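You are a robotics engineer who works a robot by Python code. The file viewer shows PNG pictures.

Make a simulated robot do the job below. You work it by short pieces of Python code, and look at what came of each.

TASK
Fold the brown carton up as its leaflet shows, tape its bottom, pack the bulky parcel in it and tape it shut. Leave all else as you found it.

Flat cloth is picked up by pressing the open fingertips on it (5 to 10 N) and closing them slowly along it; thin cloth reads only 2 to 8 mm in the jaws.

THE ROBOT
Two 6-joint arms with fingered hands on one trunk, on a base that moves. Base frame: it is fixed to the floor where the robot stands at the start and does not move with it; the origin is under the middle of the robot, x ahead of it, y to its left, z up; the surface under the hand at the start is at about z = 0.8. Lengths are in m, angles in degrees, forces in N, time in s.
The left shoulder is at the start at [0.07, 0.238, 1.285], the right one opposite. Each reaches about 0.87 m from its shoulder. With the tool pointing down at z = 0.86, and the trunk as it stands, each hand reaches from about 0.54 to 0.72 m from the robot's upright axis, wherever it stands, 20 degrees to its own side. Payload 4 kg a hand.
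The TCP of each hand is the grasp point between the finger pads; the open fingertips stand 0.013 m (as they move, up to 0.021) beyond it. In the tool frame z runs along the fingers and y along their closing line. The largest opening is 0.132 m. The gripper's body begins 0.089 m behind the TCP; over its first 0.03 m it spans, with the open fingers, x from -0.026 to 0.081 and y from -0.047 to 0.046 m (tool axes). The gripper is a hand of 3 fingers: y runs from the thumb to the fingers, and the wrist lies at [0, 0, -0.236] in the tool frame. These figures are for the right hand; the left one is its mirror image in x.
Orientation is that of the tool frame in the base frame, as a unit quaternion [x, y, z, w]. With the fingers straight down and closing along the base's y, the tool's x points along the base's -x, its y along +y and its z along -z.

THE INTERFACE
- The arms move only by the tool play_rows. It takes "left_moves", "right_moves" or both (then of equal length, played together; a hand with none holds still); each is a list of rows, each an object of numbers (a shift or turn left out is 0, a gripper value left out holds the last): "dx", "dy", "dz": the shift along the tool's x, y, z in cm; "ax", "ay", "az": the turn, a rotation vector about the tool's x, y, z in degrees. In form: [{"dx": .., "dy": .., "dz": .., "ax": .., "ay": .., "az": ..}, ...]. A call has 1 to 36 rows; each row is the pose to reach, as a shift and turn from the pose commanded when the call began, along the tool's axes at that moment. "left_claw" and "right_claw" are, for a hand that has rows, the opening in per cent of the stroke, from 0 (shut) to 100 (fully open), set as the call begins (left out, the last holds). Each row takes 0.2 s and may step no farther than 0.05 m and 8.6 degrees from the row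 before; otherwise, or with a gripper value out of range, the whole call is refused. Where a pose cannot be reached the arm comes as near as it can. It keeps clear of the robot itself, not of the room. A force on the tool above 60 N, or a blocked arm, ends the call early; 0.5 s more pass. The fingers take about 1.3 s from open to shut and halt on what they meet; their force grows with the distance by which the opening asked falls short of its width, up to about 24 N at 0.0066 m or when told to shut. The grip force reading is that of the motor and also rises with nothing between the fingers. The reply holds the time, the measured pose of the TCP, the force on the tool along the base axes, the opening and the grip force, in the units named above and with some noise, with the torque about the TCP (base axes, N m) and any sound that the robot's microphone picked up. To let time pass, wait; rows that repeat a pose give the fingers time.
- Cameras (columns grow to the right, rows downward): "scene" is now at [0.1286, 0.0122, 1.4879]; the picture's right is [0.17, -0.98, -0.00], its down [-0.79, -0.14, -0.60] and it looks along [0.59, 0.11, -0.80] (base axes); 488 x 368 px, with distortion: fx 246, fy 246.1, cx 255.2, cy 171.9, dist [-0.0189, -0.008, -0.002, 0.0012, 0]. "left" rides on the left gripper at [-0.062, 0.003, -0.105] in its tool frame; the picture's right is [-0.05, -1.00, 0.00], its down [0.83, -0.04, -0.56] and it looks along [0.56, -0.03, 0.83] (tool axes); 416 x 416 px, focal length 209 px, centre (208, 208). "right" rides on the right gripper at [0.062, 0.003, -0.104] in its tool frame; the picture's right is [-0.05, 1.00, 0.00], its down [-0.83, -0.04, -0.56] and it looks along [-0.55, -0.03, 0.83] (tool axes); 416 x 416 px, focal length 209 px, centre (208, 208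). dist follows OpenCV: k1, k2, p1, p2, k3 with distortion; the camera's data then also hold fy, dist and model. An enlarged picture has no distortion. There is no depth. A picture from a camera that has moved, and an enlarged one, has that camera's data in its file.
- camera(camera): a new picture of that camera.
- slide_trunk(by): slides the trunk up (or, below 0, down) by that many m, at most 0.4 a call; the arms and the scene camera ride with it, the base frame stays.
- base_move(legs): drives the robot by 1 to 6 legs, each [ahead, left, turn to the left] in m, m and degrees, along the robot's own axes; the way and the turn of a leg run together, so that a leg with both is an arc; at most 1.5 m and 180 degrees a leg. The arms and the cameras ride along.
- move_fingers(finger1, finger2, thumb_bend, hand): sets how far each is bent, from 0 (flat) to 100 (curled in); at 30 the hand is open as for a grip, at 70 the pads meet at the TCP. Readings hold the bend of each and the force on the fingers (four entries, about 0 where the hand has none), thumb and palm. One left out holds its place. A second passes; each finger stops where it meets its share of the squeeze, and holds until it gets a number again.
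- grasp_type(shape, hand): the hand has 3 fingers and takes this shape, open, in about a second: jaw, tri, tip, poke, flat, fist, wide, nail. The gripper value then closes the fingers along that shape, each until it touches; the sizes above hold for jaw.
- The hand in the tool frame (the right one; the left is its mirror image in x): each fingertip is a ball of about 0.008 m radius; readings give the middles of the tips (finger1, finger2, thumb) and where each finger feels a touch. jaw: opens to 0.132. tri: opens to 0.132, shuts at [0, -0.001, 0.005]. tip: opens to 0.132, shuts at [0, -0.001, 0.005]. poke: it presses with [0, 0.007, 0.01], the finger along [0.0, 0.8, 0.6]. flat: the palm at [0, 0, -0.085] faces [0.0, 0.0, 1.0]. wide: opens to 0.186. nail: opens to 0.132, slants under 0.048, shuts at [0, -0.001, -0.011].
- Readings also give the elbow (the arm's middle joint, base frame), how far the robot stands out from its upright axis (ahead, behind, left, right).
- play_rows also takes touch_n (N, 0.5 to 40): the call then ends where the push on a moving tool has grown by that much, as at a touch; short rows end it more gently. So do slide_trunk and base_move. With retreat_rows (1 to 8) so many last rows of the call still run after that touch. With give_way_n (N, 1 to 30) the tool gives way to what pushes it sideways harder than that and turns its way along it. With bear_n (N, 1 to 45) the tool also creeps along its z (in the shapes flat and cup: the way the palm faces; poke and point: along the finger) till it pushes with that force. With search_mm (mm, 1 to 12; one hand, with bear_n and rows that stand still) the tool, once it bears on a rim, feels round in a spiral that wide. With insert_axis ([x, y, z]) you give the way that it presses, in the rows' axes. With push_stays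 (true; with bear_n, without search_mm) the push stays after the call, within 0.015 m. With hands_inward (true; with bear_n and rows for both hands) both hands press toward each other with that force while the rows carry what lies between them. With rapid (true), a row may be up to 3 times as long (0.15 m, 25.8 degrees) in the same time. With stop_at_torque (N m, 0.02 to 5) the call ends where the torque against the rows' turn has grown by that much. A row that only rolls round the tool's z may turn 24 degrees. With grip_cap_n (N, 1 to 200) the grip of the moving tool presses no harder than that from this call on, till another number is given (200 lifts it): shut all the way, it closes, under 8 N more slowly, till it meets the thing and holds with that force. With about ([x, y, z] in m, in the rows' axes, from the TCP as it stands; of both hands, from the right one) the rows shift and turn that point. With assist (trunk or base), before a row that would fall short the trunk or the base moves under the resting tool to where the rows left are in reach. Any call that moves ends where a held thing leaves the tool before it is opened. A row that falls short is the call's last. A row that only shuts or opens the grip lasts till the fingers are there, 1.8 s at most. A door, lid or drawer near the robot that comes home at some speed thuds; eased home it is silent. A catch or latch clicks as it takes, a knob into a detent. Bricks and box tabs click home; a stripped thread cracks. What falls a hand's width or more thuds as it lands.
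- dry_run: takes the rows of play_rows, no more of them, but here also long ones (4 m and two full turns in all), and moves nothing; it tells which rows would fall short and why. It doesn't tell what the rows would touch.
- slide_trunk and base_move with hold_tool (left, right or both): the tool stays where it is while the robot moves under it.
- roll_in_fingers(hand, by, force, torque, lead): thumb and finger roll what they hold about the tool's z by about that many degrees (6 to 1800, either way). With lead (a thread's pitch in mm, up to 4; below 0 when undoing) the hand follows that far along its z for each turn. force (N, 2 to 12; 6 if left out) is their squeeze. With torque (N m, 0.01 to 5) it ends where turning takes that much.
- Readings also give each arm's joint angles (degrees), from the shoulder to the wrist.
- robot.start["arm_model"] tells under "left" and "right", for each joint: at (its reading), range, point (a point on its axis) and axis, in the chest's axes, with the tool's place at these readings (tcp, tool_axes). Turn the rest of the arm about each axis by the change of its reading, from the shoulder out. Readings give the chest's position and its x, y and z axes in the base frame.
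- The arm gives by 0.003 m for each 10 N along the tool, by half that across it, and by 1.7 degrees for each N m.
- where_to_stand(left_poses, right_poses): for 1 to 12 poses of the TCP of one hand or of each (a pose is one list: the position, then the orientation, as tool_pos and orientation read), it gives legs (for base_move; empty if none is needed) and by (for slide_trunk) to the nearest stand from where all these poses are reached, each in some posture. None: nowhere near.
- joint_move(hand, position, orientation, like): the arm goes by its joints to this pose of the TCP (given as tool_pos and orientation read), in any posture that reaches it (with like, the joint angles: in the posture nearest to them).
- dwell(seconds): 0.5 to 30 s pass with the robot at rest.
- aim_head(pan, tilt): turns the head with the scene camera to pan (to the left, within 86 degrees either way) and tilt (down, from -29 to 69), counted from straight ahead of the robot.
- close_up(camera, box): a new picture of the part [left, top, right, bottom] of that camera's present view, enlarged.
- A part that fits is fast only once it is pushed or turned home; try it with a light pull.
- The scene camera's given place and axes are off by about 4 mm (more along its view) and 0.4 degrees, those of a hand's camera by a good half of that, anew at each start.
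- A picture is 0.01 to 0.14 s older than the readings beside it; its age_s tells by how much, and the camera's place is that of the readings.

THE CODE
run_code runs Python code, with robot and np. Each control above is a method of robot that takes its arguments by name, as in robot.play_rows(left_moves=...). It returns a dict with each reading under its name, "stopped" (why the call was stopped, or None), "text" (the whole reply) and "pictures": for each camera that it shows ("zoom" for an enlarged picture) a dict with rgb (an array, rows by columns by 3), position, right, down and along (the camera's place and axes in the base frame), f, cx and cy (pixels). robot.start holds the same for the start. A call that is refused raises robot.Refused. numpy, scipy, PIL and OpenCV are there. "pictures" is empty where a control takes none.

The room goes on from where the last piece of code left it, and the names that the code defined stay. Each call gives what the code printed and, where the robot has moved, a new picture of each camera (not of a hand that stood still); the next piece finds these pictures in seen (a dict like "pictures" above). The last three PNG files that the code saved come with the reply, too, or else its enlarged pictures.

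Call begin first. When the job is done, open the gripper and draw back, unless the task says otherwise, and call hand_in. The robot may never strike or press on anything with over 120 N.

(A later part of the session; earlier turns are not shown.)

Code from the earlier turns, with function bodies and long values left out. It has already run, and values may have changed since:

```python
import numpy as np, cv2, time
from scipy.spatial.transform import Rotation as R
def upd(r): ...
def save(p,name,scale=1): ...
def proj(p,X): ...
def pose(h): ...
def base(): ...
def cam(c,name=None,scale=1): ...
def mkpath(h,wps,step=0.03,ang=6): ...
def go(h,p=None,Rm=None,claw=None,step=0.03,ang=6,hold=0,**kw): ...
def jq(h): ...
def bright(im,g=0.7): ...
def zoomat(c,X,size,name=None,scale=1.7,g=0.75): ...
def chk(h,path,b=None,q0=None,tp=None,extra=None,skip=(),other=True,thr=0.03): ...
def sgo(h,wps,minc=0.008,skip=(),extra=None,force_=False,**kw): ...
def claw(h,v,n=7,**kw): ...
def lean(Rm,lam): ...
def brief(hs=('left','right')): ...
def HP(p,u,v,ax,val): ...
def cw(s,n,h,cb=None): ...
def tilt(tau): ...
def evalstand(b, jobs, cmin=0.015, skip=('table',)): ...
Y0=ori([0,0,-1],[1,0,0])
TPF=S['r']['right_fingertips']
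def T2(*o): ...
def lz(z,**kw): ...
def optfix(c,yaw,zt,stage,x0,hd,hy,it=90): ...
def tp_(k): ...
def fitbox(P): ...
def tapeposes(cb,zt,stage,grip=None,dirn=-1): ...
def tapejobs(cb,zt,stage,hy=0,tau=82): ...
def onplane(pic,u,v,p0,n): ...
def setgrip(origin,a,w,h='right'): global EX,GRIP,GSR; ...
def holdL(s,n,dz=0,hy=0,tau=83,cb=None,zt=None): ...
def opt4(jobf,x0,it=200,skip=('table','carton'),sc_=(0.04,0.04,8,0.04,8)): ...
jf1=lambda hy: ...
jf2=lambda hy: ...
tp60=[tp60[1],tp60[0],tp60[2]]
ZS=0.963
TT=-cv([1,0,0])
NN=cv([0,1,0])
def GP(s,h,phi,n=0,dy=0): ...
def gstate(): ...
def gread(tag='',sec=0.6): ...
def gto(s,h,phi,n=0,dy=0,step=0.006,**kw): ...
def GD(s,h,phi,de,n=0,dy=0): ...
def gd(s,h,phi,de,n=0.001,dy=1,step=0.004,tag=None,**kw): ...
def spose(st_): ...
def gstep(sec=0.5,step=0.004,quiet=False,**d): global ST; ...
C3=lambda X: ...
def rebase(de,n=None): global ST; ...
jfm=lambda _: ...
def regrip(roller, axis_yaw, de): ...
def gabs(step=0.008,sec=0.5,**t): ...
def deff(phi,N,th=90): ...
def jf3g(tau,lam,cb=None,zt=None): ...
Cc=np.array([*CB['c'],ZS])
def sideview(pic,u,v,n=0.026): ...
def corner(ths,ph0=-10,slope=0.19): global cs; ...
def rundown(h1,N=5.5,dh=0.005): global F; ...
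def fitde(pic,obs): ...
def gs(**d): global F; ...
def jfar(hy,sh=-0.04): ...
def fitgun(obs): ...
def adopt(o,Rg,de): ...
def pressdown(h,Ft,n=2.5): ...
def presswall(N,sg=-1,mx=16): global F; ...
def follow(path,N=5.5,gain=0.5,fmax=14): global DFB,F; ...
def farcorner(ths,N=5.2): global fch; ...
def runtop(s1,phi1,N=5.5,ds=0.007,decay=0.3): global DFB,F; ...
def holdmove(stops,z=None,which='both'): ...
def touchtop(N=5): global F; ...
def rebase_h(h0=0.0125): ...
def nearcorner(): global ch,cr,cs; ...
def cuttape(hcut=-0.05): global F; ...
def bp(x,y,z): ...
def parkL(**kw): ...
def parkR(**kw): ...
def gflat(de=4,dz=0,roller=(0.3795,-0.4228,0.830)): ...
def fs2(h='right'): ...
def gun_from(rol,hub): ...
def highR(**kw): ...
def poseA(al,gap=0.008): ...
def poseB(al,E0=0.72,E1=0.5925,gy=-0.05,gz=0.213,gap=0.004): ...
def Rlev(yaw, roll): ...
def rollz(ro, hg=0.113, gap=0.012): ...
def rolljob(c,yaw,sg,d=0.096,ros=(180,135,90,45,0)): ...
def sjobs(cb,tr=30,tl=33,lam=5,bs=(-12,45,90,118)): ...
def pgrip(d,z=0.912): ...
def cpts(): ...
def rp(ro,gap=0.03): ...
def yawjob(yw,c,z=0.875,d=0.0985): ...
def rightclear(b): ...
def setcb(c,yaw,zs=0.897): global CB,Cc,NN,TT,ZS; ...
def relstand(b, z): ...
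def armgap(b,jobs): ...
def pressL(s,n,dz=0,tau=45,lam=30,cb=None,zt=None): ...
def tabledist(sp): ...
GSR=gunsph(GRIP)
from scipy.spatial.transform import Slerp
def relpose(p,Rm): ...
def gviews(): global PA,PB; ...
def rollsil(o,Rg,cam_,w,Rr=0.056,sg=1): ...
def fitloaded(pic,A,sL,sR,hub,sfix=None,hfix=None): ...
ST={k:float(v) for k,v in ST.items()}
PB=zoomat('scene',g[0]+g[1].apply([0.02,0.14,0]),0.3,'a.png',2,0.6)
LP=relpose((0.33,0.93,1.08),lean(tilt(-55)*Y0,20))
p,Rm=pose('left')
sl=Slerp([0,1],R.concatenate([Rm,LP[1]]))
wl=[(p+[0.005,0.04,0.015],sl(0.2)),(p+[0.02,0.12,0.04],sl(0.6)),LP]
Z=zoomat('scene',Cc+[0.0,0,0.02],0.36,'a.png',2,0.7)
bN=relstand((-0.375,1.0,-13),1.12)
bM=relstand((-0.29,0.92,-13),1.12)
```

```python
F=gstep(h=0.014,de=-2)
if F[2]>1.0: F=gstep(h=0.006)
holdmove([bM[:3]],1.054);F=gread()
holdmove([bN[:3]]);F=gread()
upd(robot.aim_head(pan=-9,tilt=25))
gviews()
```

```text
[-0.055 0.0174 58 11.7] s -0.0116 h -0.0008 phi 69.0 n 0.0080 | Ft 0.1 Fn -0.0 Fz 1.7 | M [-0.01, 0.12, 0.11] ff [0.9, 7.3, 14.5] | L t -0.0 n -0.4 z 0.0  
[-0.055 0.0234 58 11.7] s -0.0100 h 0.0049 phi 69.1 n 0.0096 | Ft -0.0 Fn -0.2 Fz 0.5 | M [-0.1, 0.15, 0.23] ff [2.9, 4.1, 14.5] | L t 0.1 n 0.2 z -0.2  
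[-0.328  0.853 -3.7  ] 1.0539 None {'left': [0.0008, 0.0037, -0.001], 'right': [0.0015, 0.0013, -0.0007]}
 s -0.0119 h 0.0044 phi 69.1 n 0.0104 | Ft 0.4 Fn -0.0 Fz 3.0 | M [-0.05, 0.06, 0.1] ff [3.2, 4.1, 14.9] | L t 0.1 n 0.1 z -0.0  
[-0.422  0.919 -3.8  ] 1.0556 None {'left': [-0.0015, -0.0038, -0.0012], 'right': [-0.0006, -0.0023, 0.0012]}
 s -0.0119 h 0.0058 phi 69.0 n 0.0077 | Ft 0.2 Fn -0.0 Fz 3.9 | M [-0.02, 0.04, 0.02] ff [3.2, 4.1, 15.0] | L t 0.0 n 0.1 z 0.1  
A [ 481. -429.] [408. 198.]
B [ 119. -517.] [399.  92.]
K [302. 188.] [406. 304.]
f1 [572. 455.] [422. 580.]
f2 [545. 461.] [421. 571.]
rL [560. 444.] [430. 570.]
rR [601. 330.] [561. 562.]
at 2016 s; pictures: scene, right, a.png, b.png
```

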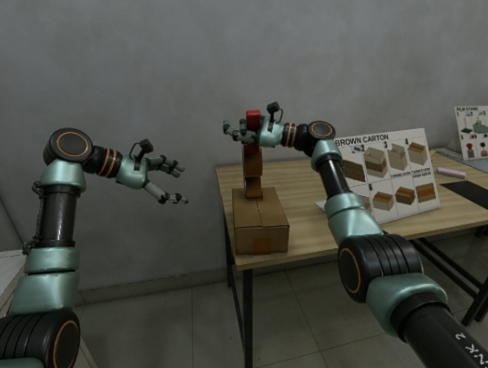

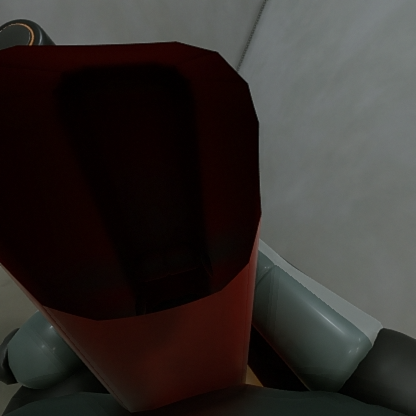

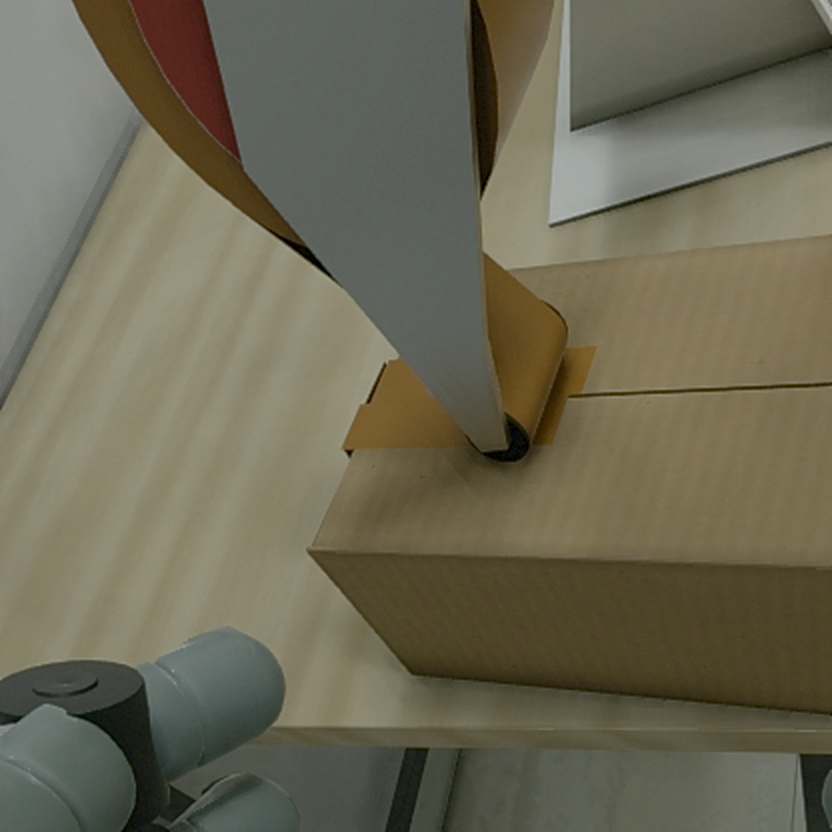

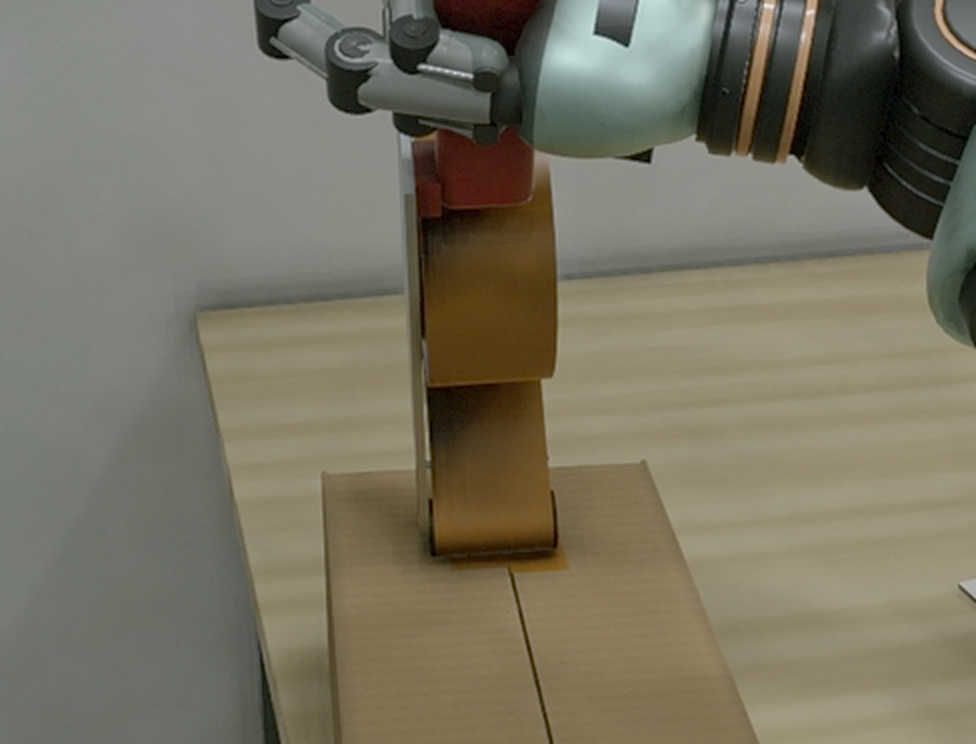

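```python
Z=zoomat('scene',Cc+[0.0,0,-0.02],0.3,'a.png',2,0.7)
for s,n in ((-1,1),(-1,-1),(1,-1),(1,1)): print(s,n,(proj(Z,cw(s*0.1095,n*0.072,0.001))*2).round())
obs=[(PA,'K',np.array([243,163])),(PA,'f1',np.array([508,448])),(PA,'f2',np.array([484,453])),(PB,'A',np.array([408,195])),(PB,'rL',np.array([431,527])),(PB,'rR',np.array([555,520]))]
o,Rg,de_=fitgun(obs);w=Rg.apply([0,0,1]);a=Rg.apply([0,1,0]);print('phi',np.degrees(np.arctan2(a[2],a@TT)),'w',np.round([w@TT,w@NN,w[2]],3))
print('far-left corner by left cam',np.round(C3(HP(PA,308,549,2,0.895)),4),'seam',[np.round(C3(HP(PA,u,v,2,0.8965)),4) for u,v in ((570,397),(830,384))])
print('seam by scene',[np.round(C3(HP(PB,u,v,2,0.8965)),4) for u,v in ((511,573),(550,740))],[np.round(C3(HP(PB,u,v,2,0.895)),4) for u,v in ((324,474),(646,462))])
```

```text
-1 1 [[272. 571.]]
-1 -1 [[812. 531.]]
1 -1 [[658. 142.]]
1 1 [[242. 166.]]
res [0.0, 1.0, 0.0, -2.0, -3.0, -4.0, 0.0, 0.0, -3.0, 3.0, -0.0, 1.0]
roller [-0.0359  0.01    0.0067] rot in gun axes [-0.   0.4  5.7] pivot shift [ 0.0011 -0.0023  0.0002]
phi 63.312009987155996 w [ 0.023 -0.999  0.025]
far-left corner by left cam [-0.1093 -0.0015  0.0769] seam [array([-0.0184,  0.    ,  0.0064]), array([0.0747, 0.    , 0.005 ])]
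seam by scene [array([-0.0151,  0.    ,  0.0013]), array([0.0946, 0.    , 0.0013])] [array([-0.1084, -0.0015,  0.0728]), array([-0.1026, -0.0015, -0.0703])]
at 2016 s; pictures: a.png
```

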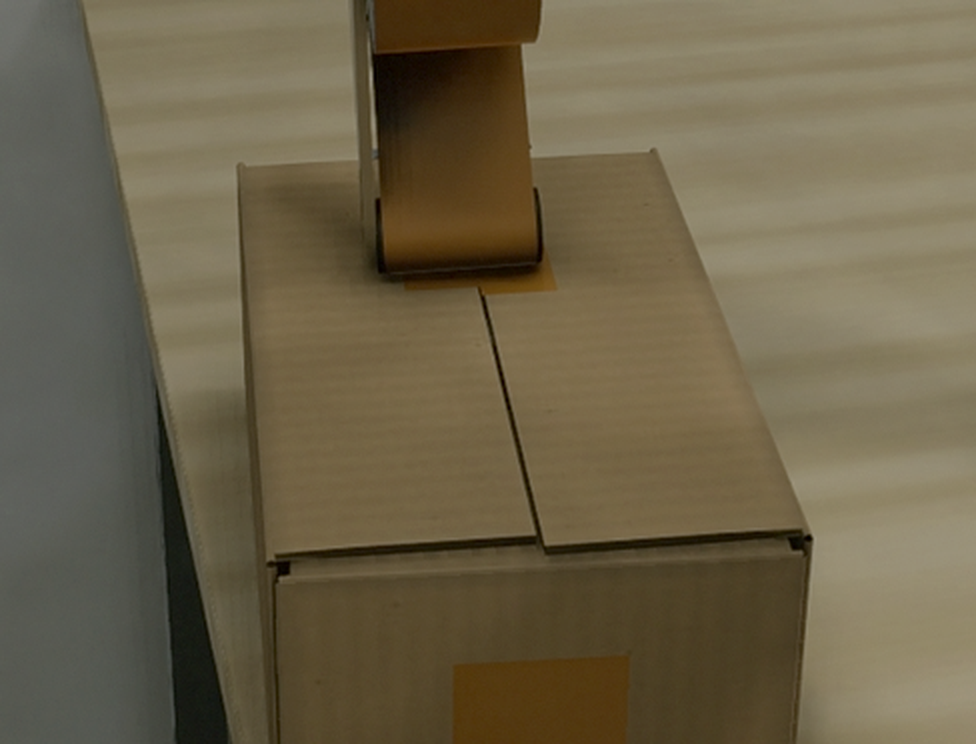

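```python
adopt(o,Rg,5.7);ST={k:float(v) for k,v in ST.items()}
NT=ST['n']-0.004
F=gread()
for k in range(6):
    if F[2]>5: break
    F=gstep(de=1.5)
runtop(0.0,52,ds=0.006,decay=0.8)
Z=zoomat('left',Cc+[0.03,0,0.0],0.25,'a.png',2,0.7)
```

```text
[ 0.065   0.2387 -0.0736] [[-0.093, 0.954, 0.285], [0.996, 0.086, 0.036], [0.01, 0.287, -0.958]]
{'s': -0.0361, 'h': 0.0099, 'phi': np.float64(63.2804), 'de': 5.7, 'n': 0.0122, 'dy': np.float64(-1.3431)}
 s -0.0138 h 0.0040 phi 69.0 n 0.0071 | Ft 0.2 Fn 0.1 Fz 3.5 | M [-0.05, 0.06, 0.07] ff [3.1, 4.3, 15.0] | L t 0.3 n -0.0 z -0.0  
[-0.036 0.0099 63 7.2] s -0.0061 h 0.0021 phi 70.4 n 0.0098 | Ft -0.3 Fn 0.3 Fz 4.0 | M [-0.02, 0.07, -0.09] ff [2.5, 5.3, 15.3] | L t 0.2 n 0.1 z -0.4  
[-0.036 0.0099 63 8.7] s -0.0007 h 0.0036 phi 71.8 n 0.0079 | Ft 0.1 Fn 0.2 Fz 5.4 | M [0.02, -0.02, -0.09] ff [2.3, 5.7, 15.2] | L t 0.0 n -0.5 z -0.1  
[-0.031 0.0099 62 9.6] s 0.0076 h 0.0002 phi 71.0 n 0.0079 | Ft -0.3 Fn -0.3 Fz 6.3 | M [0.07, -0.06, -0.24] ff [1.6, 7.6, 15.4] | L t -0.0 n 0.3 z 0.0  
[-0.026 0.0105 60 9.9] heard: rip s 0.0133 h -0.0002 phi 69.6 n 0.0058 | Ft -0.3 Fn 0.1 Fz 5.4 | M [0.08, -0.05, -0.23] ff [1.5, 7.5, 15.4] | L t -0.5 n 0.1 z 0.2  
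[-0.021 0.0104 58 10.2] s 0.0204 h -0.0009 phi 68.5 n 0.0046 | Ft -0.2 Fn 0.1 Fz 5.5 | M [0.05, 0.03, -0.19] ff [1.5, 7.7, 15.4] | L t 0.1 n -0.2 z -0.3  
[-0.015 0.0104 57 10.5] s 0.0244 h -0.0018 phi 67.0 n 0.0039 | Ft -0.2 Fn -0.2 Fz 5.0 | M [0.07, 0.07, -0.26] ff [1.3, 8.6, 15.6] | L t -0.0 n 0.1 z -0.1  
[-0.010 0.0098 55 10.8] s 0.0296 h -0.0039 phi 65.6 n 0.0025 | Ft -0.6 Fn 0.1 Fz 5.3 | M [0.02, 0.03, -0.28] ff [1.1, 9.1, 15.7] | L t 0.3 n -0.3 z -0.4  
[-0.005 0.0096 54 11.1] heard: rip s 0.0364 h -0.0059 phi 64.3 n 0.0032 | Ft 0.6 Fn -0.1 Fz 7.6 | M [0.06, -0.01, -0.26] ff [0.9, 10.2, 15.7] | L t -0.2 n 0.0 z -0.2  
[0.000 0.0122 52 11.4] s 0.0431 h -0.0063 phi 63.2 n 0.0042 | Ft -0.0 Fn 0.3 Fz 4.3 | M [0.03, 0.05, -0.24] ff [1.2, 8.7, 15.9] | L t 0.1 n -0.0 z 0.0
at 2032 s; pictures: scene, right, a.png
```

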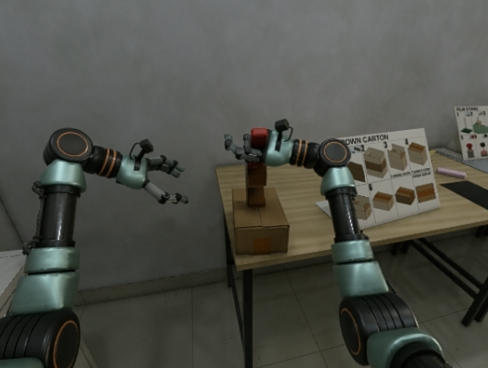

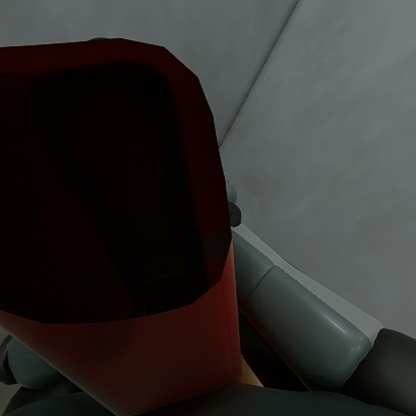

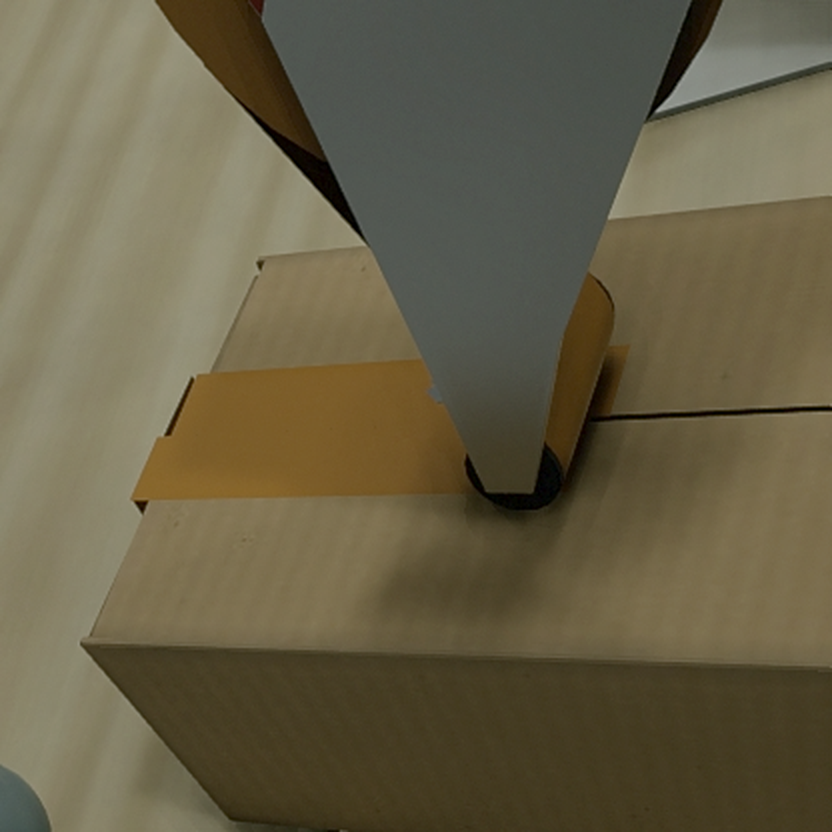

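```python
runtop(0.02,44,ds=0.006,decay=0.5)
runtop(0.085,18,ds=0.0065,decay=0.3)
Z=zoomat('left',Cc+[-0.02,0,0.0],0.3,'a.png',2,0.7)
```

```text
[0.005 0.0105 50 11.7] s 0.0484 h -0.0076 phi 61.2 n 0.0034 | Ft 0.9 Fn 0.1 Fz 6.6 | M [0.03, -0.05, -0.23] ff [0.9, 10.1, 15.9] | L t -0.1 n -0.2 z 0.4  
[0.010 0.0123 48 12.1] heard: rip s 0.0532 h -0.0086 phi 59.7 n 0.0011 | Ft 0.1 Fn 0.3 Fz 4.4 | M [-0.0, 0.04, -0.21] ff [1.1, 9.2, 16.1] | L t 0.1 n 0.1 z -0.0  
[0.015 0.0105 46 12.4] s 0.0576 h -0.0118 phi 57.8 n 0.0029 | Ft 0.1 Fn -0.3 Fz 5.2 | M [0.03, 0.05, -0.35] ff [0.7, 11.1, 16.0] | L t 0.2 n 0.4 z -0.5  
[0.020 0.0100 44 12.7] s 0.0646 h -0.0145 phi 56.3 n 0.0036 | Ft -0.5 Fn -0.0 Fz 5.7 | M [0.05, 0.08, -0.36] ff [0.4, 12.3, 16.2] | L t 0.1 n -0.2 z -0.2  
[0.027 0.0103 41 13.1] s 0.0703 h -0.0168 phi 54.0 n 0.0014 | Ft -0.0 Fn 0.2 Fz 5.0 | M [0.02, 0.1, -0.4] ff [0.5, 12.7, 16.3] | L t 0.1 n -0.0 z 0.3  
[0.033 0.0093 39 13.5] heard: rip s 0.0778 h -0.0202 phi 51.7 n 0.0010 | Ft 0.2 Fn 0.2 Fz 5.4 | M [0.02, 0.12, -0.47] ff [0.2, 13.9, 16.5] | L t 0.2 n -0.1 z -0.0  
[0.040 0.0092 36 13.9] s 0.0825 h -0.0221 phi 49.2 n 0.0026 | Ft -0.6 Fn -0.1 Fz 4.7 | M [0.03, 0.13, -0.46] ff [0.2, 13.8, 16.6] | L t -0.0 n 0.5 z 0.5  
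[0.046 0.0074 34 14.3] s 0.0895 h -0.0274 phi 47.1 n 0.0018 | Ft -0.2 Fn -0.0 Fz 5.9 | M [0.03, 0.09, -0.5] ff [0.3, 16.0, 16.1] | L t -0.0 n -0.5 z 0.0  
[0.053 0.0085 31 14.7] heard: rip s 0.0949 h -0.0284 phi 44.9 n 0.0025 | Ft -0.3 Fn -0.2 Fz 5.1 | M [0.05, 0.15, -0.46] ff [0.3, 15.9, 16.3] | L t -0.3 n 0.0 z -0.1  
[0.059 0.0073 28 15.0] s 0.0995 h -0.0314 phi 42.3 n 0.0017 | Ft 0.1 Fn -0.2 Fz 5.1 | M [0.04, 0.11, -0.54] ff [0.2, 16.5, 16.5] | L t -0.0 n -0.3 z -0.2  
[0.066 0.0062 26 15.3] s 0.1057 h -0.0370 phi 40.1 n 0.0016 | Ft -0.0 Fn -0.1 Fz 5.5 | M [0.05, 0.08, -0.63] ff [0.2, 18.6, 16.8] | L t -0.2 n 0.5 z -0.4  
[0.072 0.0062 23 15.6] heard: rip s 0.1116 h -0.0394 phi 37.9 n 0.0029 | Ft -0.2 Fn 0.2 Fz 5.5 | M [0.06, 0.13, -0.6] ff [0.1, 19.5, 16.9] | L t 0.4 n 0.2 z -0.1  
[0.079 0.0061 21 15.9] s 0.1173 h -0.0415 phi 35.4 n 0.0020 | Ft 0.1 Fn -0.3 Fz 5.3 | M [0.04, 0.11, -0.64] ff [0.1, 20.2, 17.1] | L t -0.1 n -0.0 z 0.2  
[0.085 0.0055 18 16.2] s 0.1205 h -0.0442 phi 33.1 n 0.0015 | Ft 0.5 Fn 0.1 Fz 6.1 | M [0.04, 0.14, -0.66] ff [0.0, 21.9, 17.4] | L t 0.2 n -0.2 z -0.5
at 2057 s; pictures: scene, right, a.png
```

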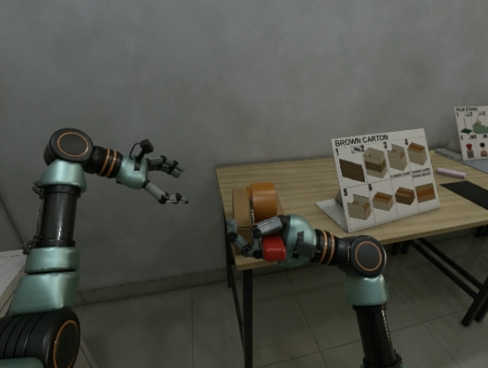

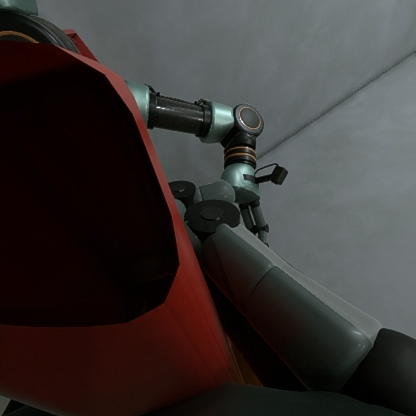

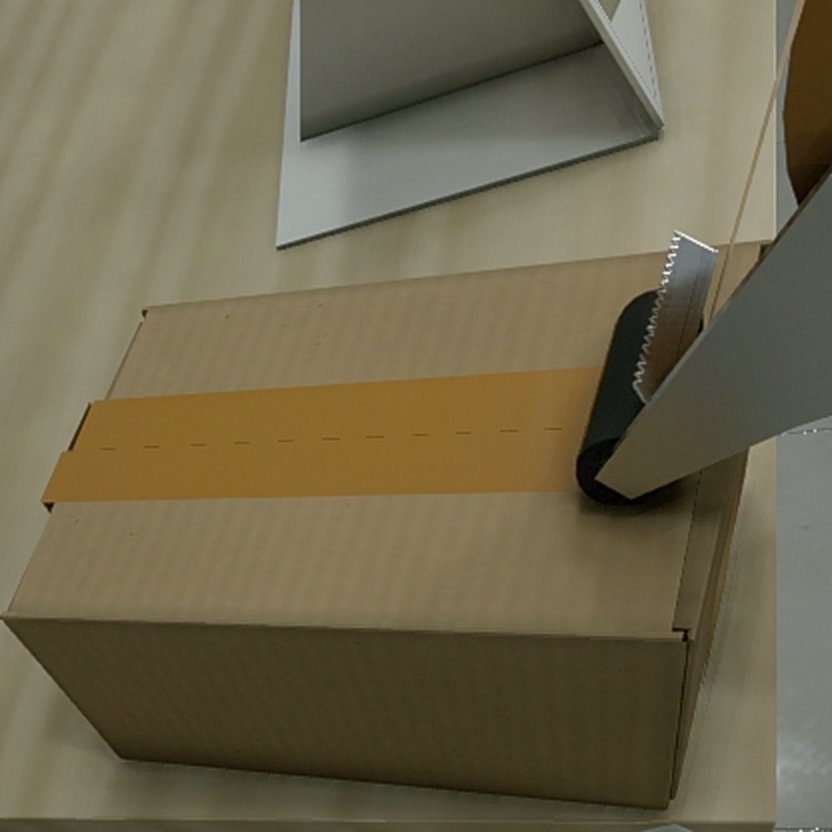

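```python
print('roller',sideview(Z,603,470,0.028),ST)
claw('left',3,5)
pl=pressL(0.01,0.012,0.03,70,22);p,Rm=pose('left')
wl=[(pl[0]+[0,0.06,0.04],pl[1]),pl]
print(chk('left',mkpath('left',wl,0.02,8),thr=0.08))
sgo('left',wl,step=0.015,ang=4,hold=1);brief()
pressdown('left',12);F=gread()
Z=zoomat('scene',Cc+[-0.1,0,0.0],0.5,'a.png',2,0.7)
```

```text
roller [0.0809 0.0074 0.028 ] {'s': 0.085, 'h': 0.005510511152228653, 'phi': 18.0, 'de': np.float64(16.179204448267836), 'n': 0.008160113781641366, 'dy': -1.3430847655364975}
{'err': np.float64(0.0001), 'marg': np.float64(10.0), 'q': [73.0, -13.0, 0.0, 26.0, 60.0, -63.0, -2.0], 'near': {'carton': 0.03}}
near {'carton': 0.03}
2065.6  l [0.3285, 0.7607, 0.944] F[1.9, -0.3, 0.0] ff[0.0, 0.1, 0.0] | r [0.061, 0.8626, 1.0348] F[-0.5, 0.3, 2.1] ff[0.0, 22.2, 0.1]   
2079.1  l [0.3307, 0.7592, 0.9092] F[0.3, 0.3, 13.5] ff[0.0, 9.5, 3.2]   
 s 0.1192 h -0.0424 phi 32.3 n 0.0026 | Ft 0.0 Fn 0.1 Fz 4.5 | M [-0.02, 0.12, -0.45] ff [0.1, 18.1, 17.5] | L t -0.7 n 0.1 z 12.7
at 2080 s; pictures: scene, left, a.png
```

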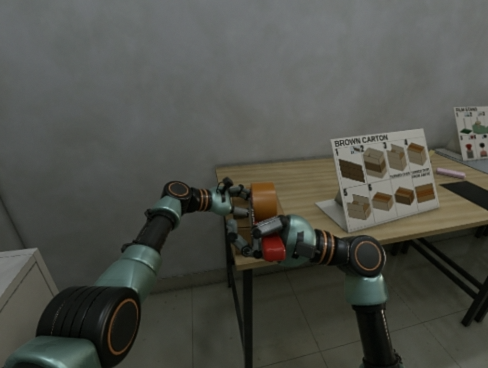

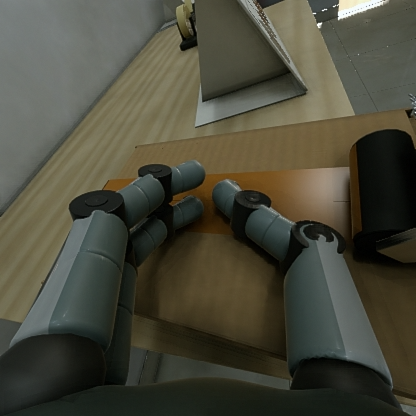

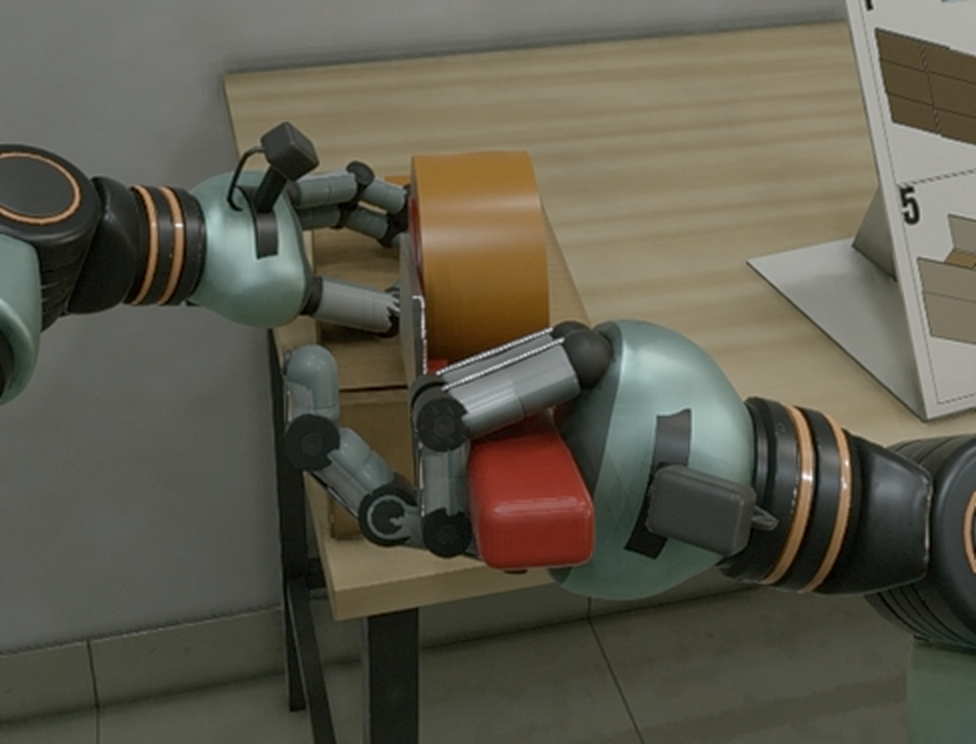

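```python
rebase_h(0.0115);ST={k:float(v) for k,v in ST.items()};NT=ST['n']
ST['de']+=1.0
F=gread();DFB=ST['de']-deff(ST['phi'],5.5,90);print(DFB)
n=8;ss=np.linspace(ST['s'],0.102,n+1)[1:];phs=np.linspace(ST['phi'],-8,n+1)[1:]
follow([(s_,0.012,p_,90) for s_,p_ in zip(ss,phs)])
L=cam('left');L['scale']=2;save(bright(L['rgb'],0.6),'a.png',2)
```

```text
{'s': 0.084, 'h': 0.0114, 'phi': 16.3243, 'de': 16.0, 'n': 0.0049, 'dy': -1.4494}
 s 0.1192 h -0.0424 phi 32.3 n 0.0026 | Ft -0.1 Fn -0.1 Fz 4.7 | M [0.01, 0.12, -0.44] ff [0.1, 18.2, 17.4] | L t -0.6 n 0.4 z 12.9  
0.6577383540959332
[0.086 0.0120 13 18.4] s 0.1205 h -0.0460 phi 30.3 n 0.0009 | Ft 0.6 Fn 0.0 Fz 5.5 | M [0.08, 0.21, -0.67] ff [0.1, 22.0, 17.7] | L t -1.2 n -0.1 z 12.5  
      N 5.5 dir 84 (plan 90) dfb 1.8
[0.088 0.0120 10 18.6] heard: rip s 0.1186 h -0.0473 phi 27.6 n 0.0017 | Ft 0.8 Fn -0.3 Fz 5.5 | M [0.03, 0.12, -0.63] ff [0.1, 22.1, 17.9] | L t -1.4 n 0.1 z 12.4  
      N 5.5 dir 82 (plan 90) dfb 1.8
[0.091 0.0120 7 18.8] s 0.1191 h -0.0501 phi 24.8 n 0.0008 | Ft -0.2 Fn -0.2 Fz 4.4 | M [0.03, 0.11, -0.64] ff [0.1, 22.4, 18.2] | L t -1.5 n 0.2 z 12.4  
      N 4.4 dir 93 (plan 90) dfb 1.7
[0.093 0.0120 4 20.5] s 0.1201 h -0.0582 phi 23.0 n 0.0016 | Ft 0.5 Fn 0.1 Fz 6.3 | M [0.07, 0.17, -0.86] ff [0.0, 28.0, 18.6] | L t -1.7 n -0.0 z 12.0  
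      N 6.3 dir 85 (plan 90) dfb 3.3
[0.095 0.0120 1 19.6] s 0.1170 h -0.0577 phi 19.3 n 0.0024 | Ft 0.4 Fn -0.1 Fz 5.3 | M [0.11, 0.18, -0.74] ff [0.0, 25.6, 18.5] | L t -1.2 n 0.3 z 12.6  
      N 5.3 dir 85 (plan 90) dfb 2.1
[0.097 0.0120 -2 19.9] s 0.1144 h -0.0572 phi 16.5 n 0.0008 | Ft -0.4 Fn 0.1 Fz 5.2 | M [0.04, 0.24, -0.73] ff [0.0, 25.6, 18.9] | L t -0.6 n 0.1 z 12.6  
      N 5.2 dir 95 (plan 90) dfb 2.4
[0.100 0.0120 -5 20.5] s 0.1165 h -0.0601 phi 14.0 n 0.0011 | Ft -0.3 Fn -0.0 Fz 5.3 | M [0.07, 0.21, -0.82] ff [0.0, 27.5, 19.1] | L t -0.9 n -0.2 z 12.4  
      N 5.3 dir 93 (plan 90) dfb 2.8
[0.102 0.0120 -8 20.9] s 0.1146 h -0.0613 phi 11.0 n 0.0007 | Ft 0.5 Fn 0.3 Fz 5.6 | M [0.1, 0.24, -0.83] ff [0.0, 29.2, 19.3] | L t -1.9 n -0.1 z 12.8  
      N 5.6 dir 85 (plan 90) dfb 3.1
at 2095 s; pictures: scene, right, a.png
```

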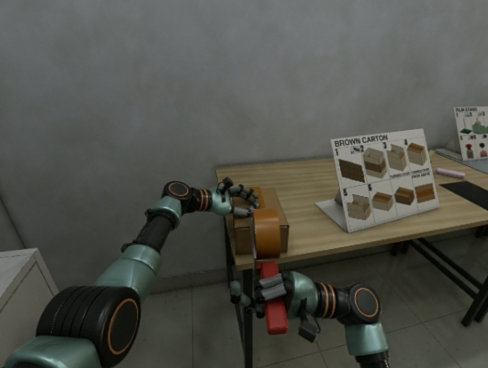

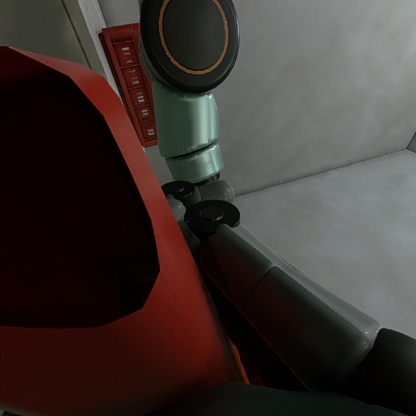

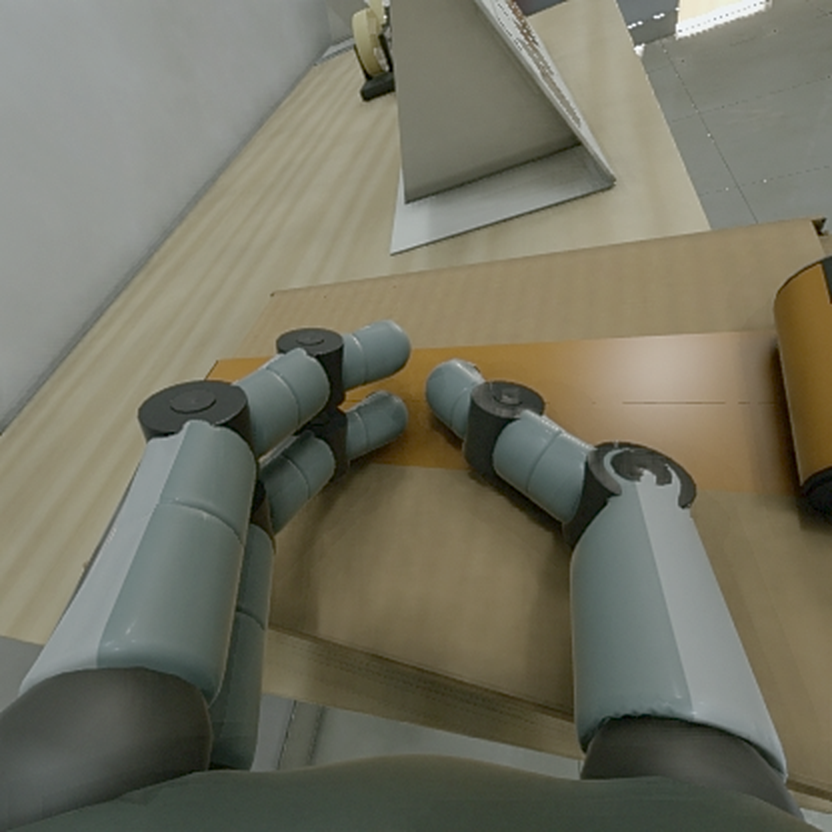

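```python
nearcorner()
print(ST)
Z=zoomat('scene',Cc+[-0.13,0,-0.03],0.4,'a.png',2,0.7)
```

```text
[0.104 0.0125 -10 20.7] s 0.1134 h -0.0620 phi 9.1 n -0.0001 | Ft -0.2 Fn -0.3 Fz 5.5 | M [0.03, 0.24, -0.84] ff [0.1, 28.8, 19.4] | L t -1.3 n 0.1 z 12.7  
      N 5.5 dir 92 (plan 90) dfb 3.0
[0.106 0.0125 -12 20.7] s 0.1134 h -0.0631 phi 7.0 n 0.0014 | Ft 0.2 Fn -0.0 Fz 5.1 | M [0.09, 0.24, -0.74] ff [0.0, 27.3, 19.6] | L t -1.5 n -0.3 z 12.2  
      N 5.1 dir 88 (plan 90) dfb 2.9
[0.109 0.0125 -14 21.3] s 0.1140 h -0.0656 phi 5.5 n -0.0009 | Ft 1.1 Fn 0.1 Fz 5.5 | M [0.13, 0.25, -0.86] ff [0.1, 29.8, 19.7] | L t -1.9 n -0.4 z 12.0  
      N 5.6 dir 79 (plan 90) dfb 3.5
[0.111 0.0125 -16 21.0] s 0.1120 h -0.0653 phi 3.5 n -0.0003 | Ft 1.1 Fn 0.2 Fz 5.4 | M [0.22, 0.15, -0.82] ff [0.0, 28.8, 19.9] | L t -1.7 n -0.0 z 12.0  
      N 5.5 dir 79 (plan 90) dfb 3.3
[0.113 0.0125 -17 21.0] s 0.1136 h -0.0656 phi 2.7 n 0.0002 | Ft 1.4 Fn 0.1 Fz 5.2 | M [0.14, 0.12, -0.79] ff [0.1, 28.9, 19.9] | L t -0.9 n -0.0 z 12.3  
      N 5.4 dir 75 (plan 90) dfb 3.3
corner at 0.10904332164231204
[0.115 0.0106 -18 20.7] s 0.1142 h -0.0668 phi 1.3 n 0.0003 | Ft 2.0 Fn 0.5 Fz 5.0 | M [0.17, 0.11, -0.71] ff [0.0, 28.5, 19.9] | L t -2.2 n -0.2 z 12.3  
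      N 5.4 dir 68 (plan 65) dfb 3.5
[0.118 0.0092 -20 20.1] s 0.1144 h -0.0661 phi -0.7 n 0.0013 | Ft 3.2 Fn 0.5 Fz 3.9 | M [0.07, -0.01, -0.55] ff [0.0, 25.6, 19.9] | L t -2.6 n -0.6 z 11.8  
      N 5.0 dir 50 (plan 55) dfb 3.6
[0.120 0.0075 -21 19.5] s 0.1145 h -0.0680 phi -2.5 n 0.0014 | Ft 3.9 Fn 0.1 Fz 3.2 | M [-0.01, -0.05, -0.42] ff [0.0, 24.0, 20.2] | L t -2.4 n -0.3 z 11.9  
      N 5.0 dir 39 (plan 44) dfb 4.2
[0.121 0.0055 -23 18.6] s 0.1128 h -0.0659 phi -4.6 n -0.0005 | Ft 2.2 Fn -0.3 Fz 3.5 | M [-0.08, -0.0, -0.4] ff [0.1, 22.5, 20.1] | L t -2.0 n -0.3 z 12.5  
      N 4.1 dir 58 (plan 34) dfb 4.7
[0.123 0.0031 -24 18.2] s 0.1144 h -0.0669 phi -6.7 n -0.0009 | Ft 2.9 Fn 0.3 Fz 1.8 | M [-0.1, -0.14, -0.21] ff [0.0, 19.7, 19.9] | L t -2.0 n -0.2 z 12.6  
      N 3.4 dir 32 (plan 24) dfb 6.0
[0.125 0.0007 -26 17.9] heard: rip s 0.1150 h -0.0716 phi -8.1 n -0.0005 | Ft 5.2 Fn 0.4 Fz 1.4 | M [-0.15, -0.36, -0.12] ff [0.0, 18.7, 20.1] | L t -2.4 n -0.2 z 12.2  
      N 5.3 dir 15 (plan 14) dfb 7.6
[0.125 -0.0020 -27 15.8] s 0.1136 h -0.0669 phi -11.2 n -0.0012 | Ft 4.5 Fn 0.1 Fz -0.1 | M [-0.18, -0.37, 0.13] ff [0.0, 13.7, 19.6] | L t -2.1 n -0.8 z 11.9  
      N 4.5 dir 358 (plan 4) dfb 7.7
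{'s': np.float64(0.12506444150106336), 'h': np.float64(-0.001953652893838121), 'phi': np.float64(-27.33), 'de': np.float64(15.836209785056965), 'n': 0.004910040225495613, 'dy': -1.44942408391635}
at 2114 s; pictures: scene, right, a.png
```

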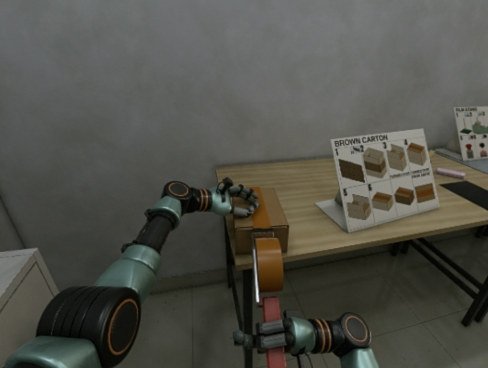

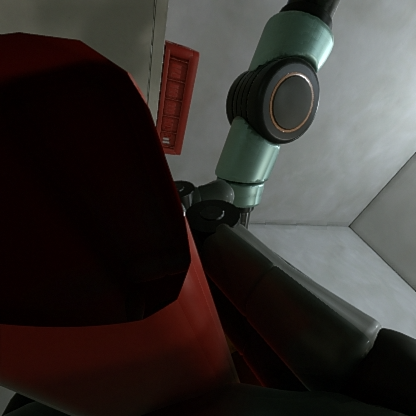

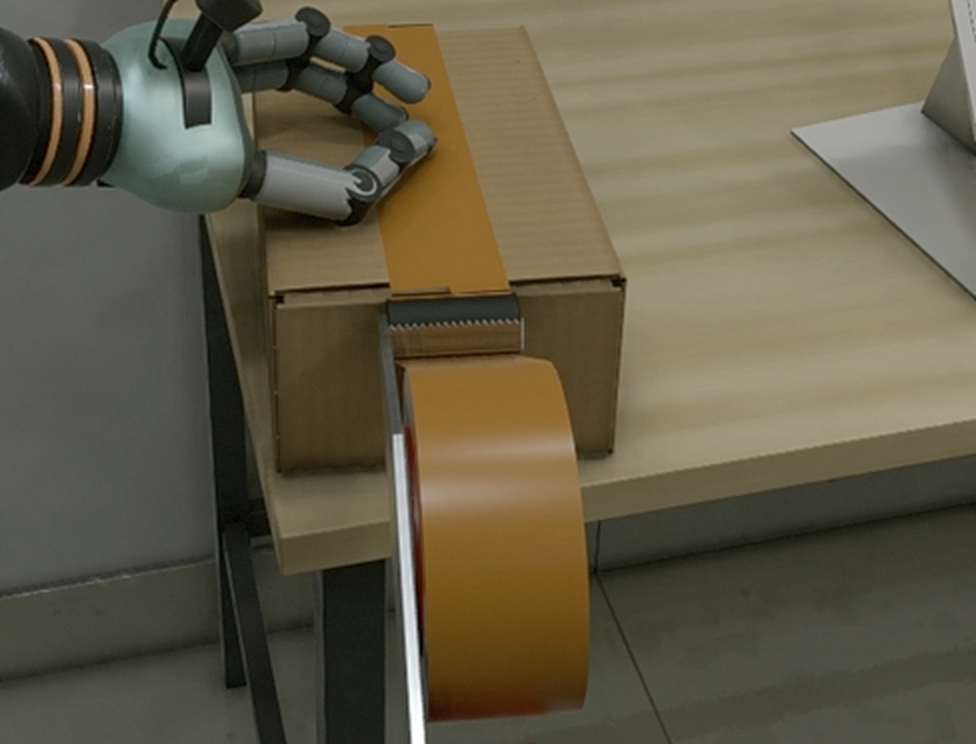

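```python
rundown(-0.044)
Z=zoomat('scene',Cc+[-0.13,0,-0.05],0.36,'a.png',2,0.7)
```

```text
[0.125 -0.0070 -27 15.8] s 0.1137 h -0.0721 phi -11.2 n -0.0030 | Ft 4.4 Fn 0.1 Fz 0.7 | M [-0.19, -0.35, -0.01] ff [0.0, 15.1, 19.7] | L t 0.9 n -0.1 z 11.8  
[0.124 -0.0120 -27 15.8] s 0.1129 h -0.0774 phi -11.2 n -0.0045 | Ft 5.3 Fn -0.0 Fz 0.5 | M [-0.16, -0.39, 0.01] ff [0.1, 15.1, 19.6] | L t 0.7 n -0.8 z 11.4  
[0.124 -0.0170 -27 15.8] heard: rip s 0.1125 h -0.0816 phi -11.2 n -0.0048 | Ft 5.2 Fn -0.1 Fz 0.5 | M [-0.15, -0.41, 0.05] ff [0.0, 14.9, 19.8] | L t 1.1 n -0.4 z 11.8  
[0.124 -0.0220 -27 15.8] s 0.1131 h -0.0872 phi -11.1 n -0.0044 | Ft 4.5 Fn 0.3 Fz 0.5 | M [-0.18, -0.35, 0.04] ff [0.1, 14.7, 19.7] | L t 0.9 n -0.1 z 11.7  
[0.124 -0.0270 -27 15.8] s 0.1134 h -0.0916 phi -11.1 n -0.0042 | Ft 4.3 Fn -0.1 Fz 0.5 | M [-0.2, -0.37, 0.0] ff [0.0, 14.6, 19.8] | L t 1.2 n 0.0 z 11.5  
[0.123 -0.0320 -27 15.8] s 0.1123 h -0.0966 phi -11.4 n -0.0057 | Ft 5.2 Fn 0.0 Fz 0.5 | M [-0.14, -0.4, 0.01] ff [0.0, 15.1, 19.9] | L t 1.0 n -0.4 z 11.7  
[0.123 -0.0370 -27 15.8] heard: rip s 0.1126 h -0.1023 phi -11.2 n -0.0055 | Ft 5.9 Fn 0.6 Fz 0.5 | M [-0.14, -0.43, -0.07] ff [0.1, 15.6, 19.7] | L t 0.4 n 0.0 z 11.4  
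[0.123 -0.0420 -27 15.8] s 0.1118 h -0.1065 phi -11.3 n -0.0056 | Ft 5.4 Fn -0.2 Fz 0.4 | M [-0.16, -0.44, -0.05] ff [0.0, 15.3, 19.8] | L t 0.6 n -0.7 z 11.6  
[0.123 -0.0440 -27 15.8] heard: snap, rip s 0.1118 h -0.1097 phi -11.3 n -0.0053 | Ft 4.8 Fn 0.1 Fz 0.4 | M [-0.21, -0.38, 0.01] ff [0.0, 15.1, 19.8] | L t 0.5 n 0.1 z 11.5
at 2127 s; pictures: scene, right, a.png
```

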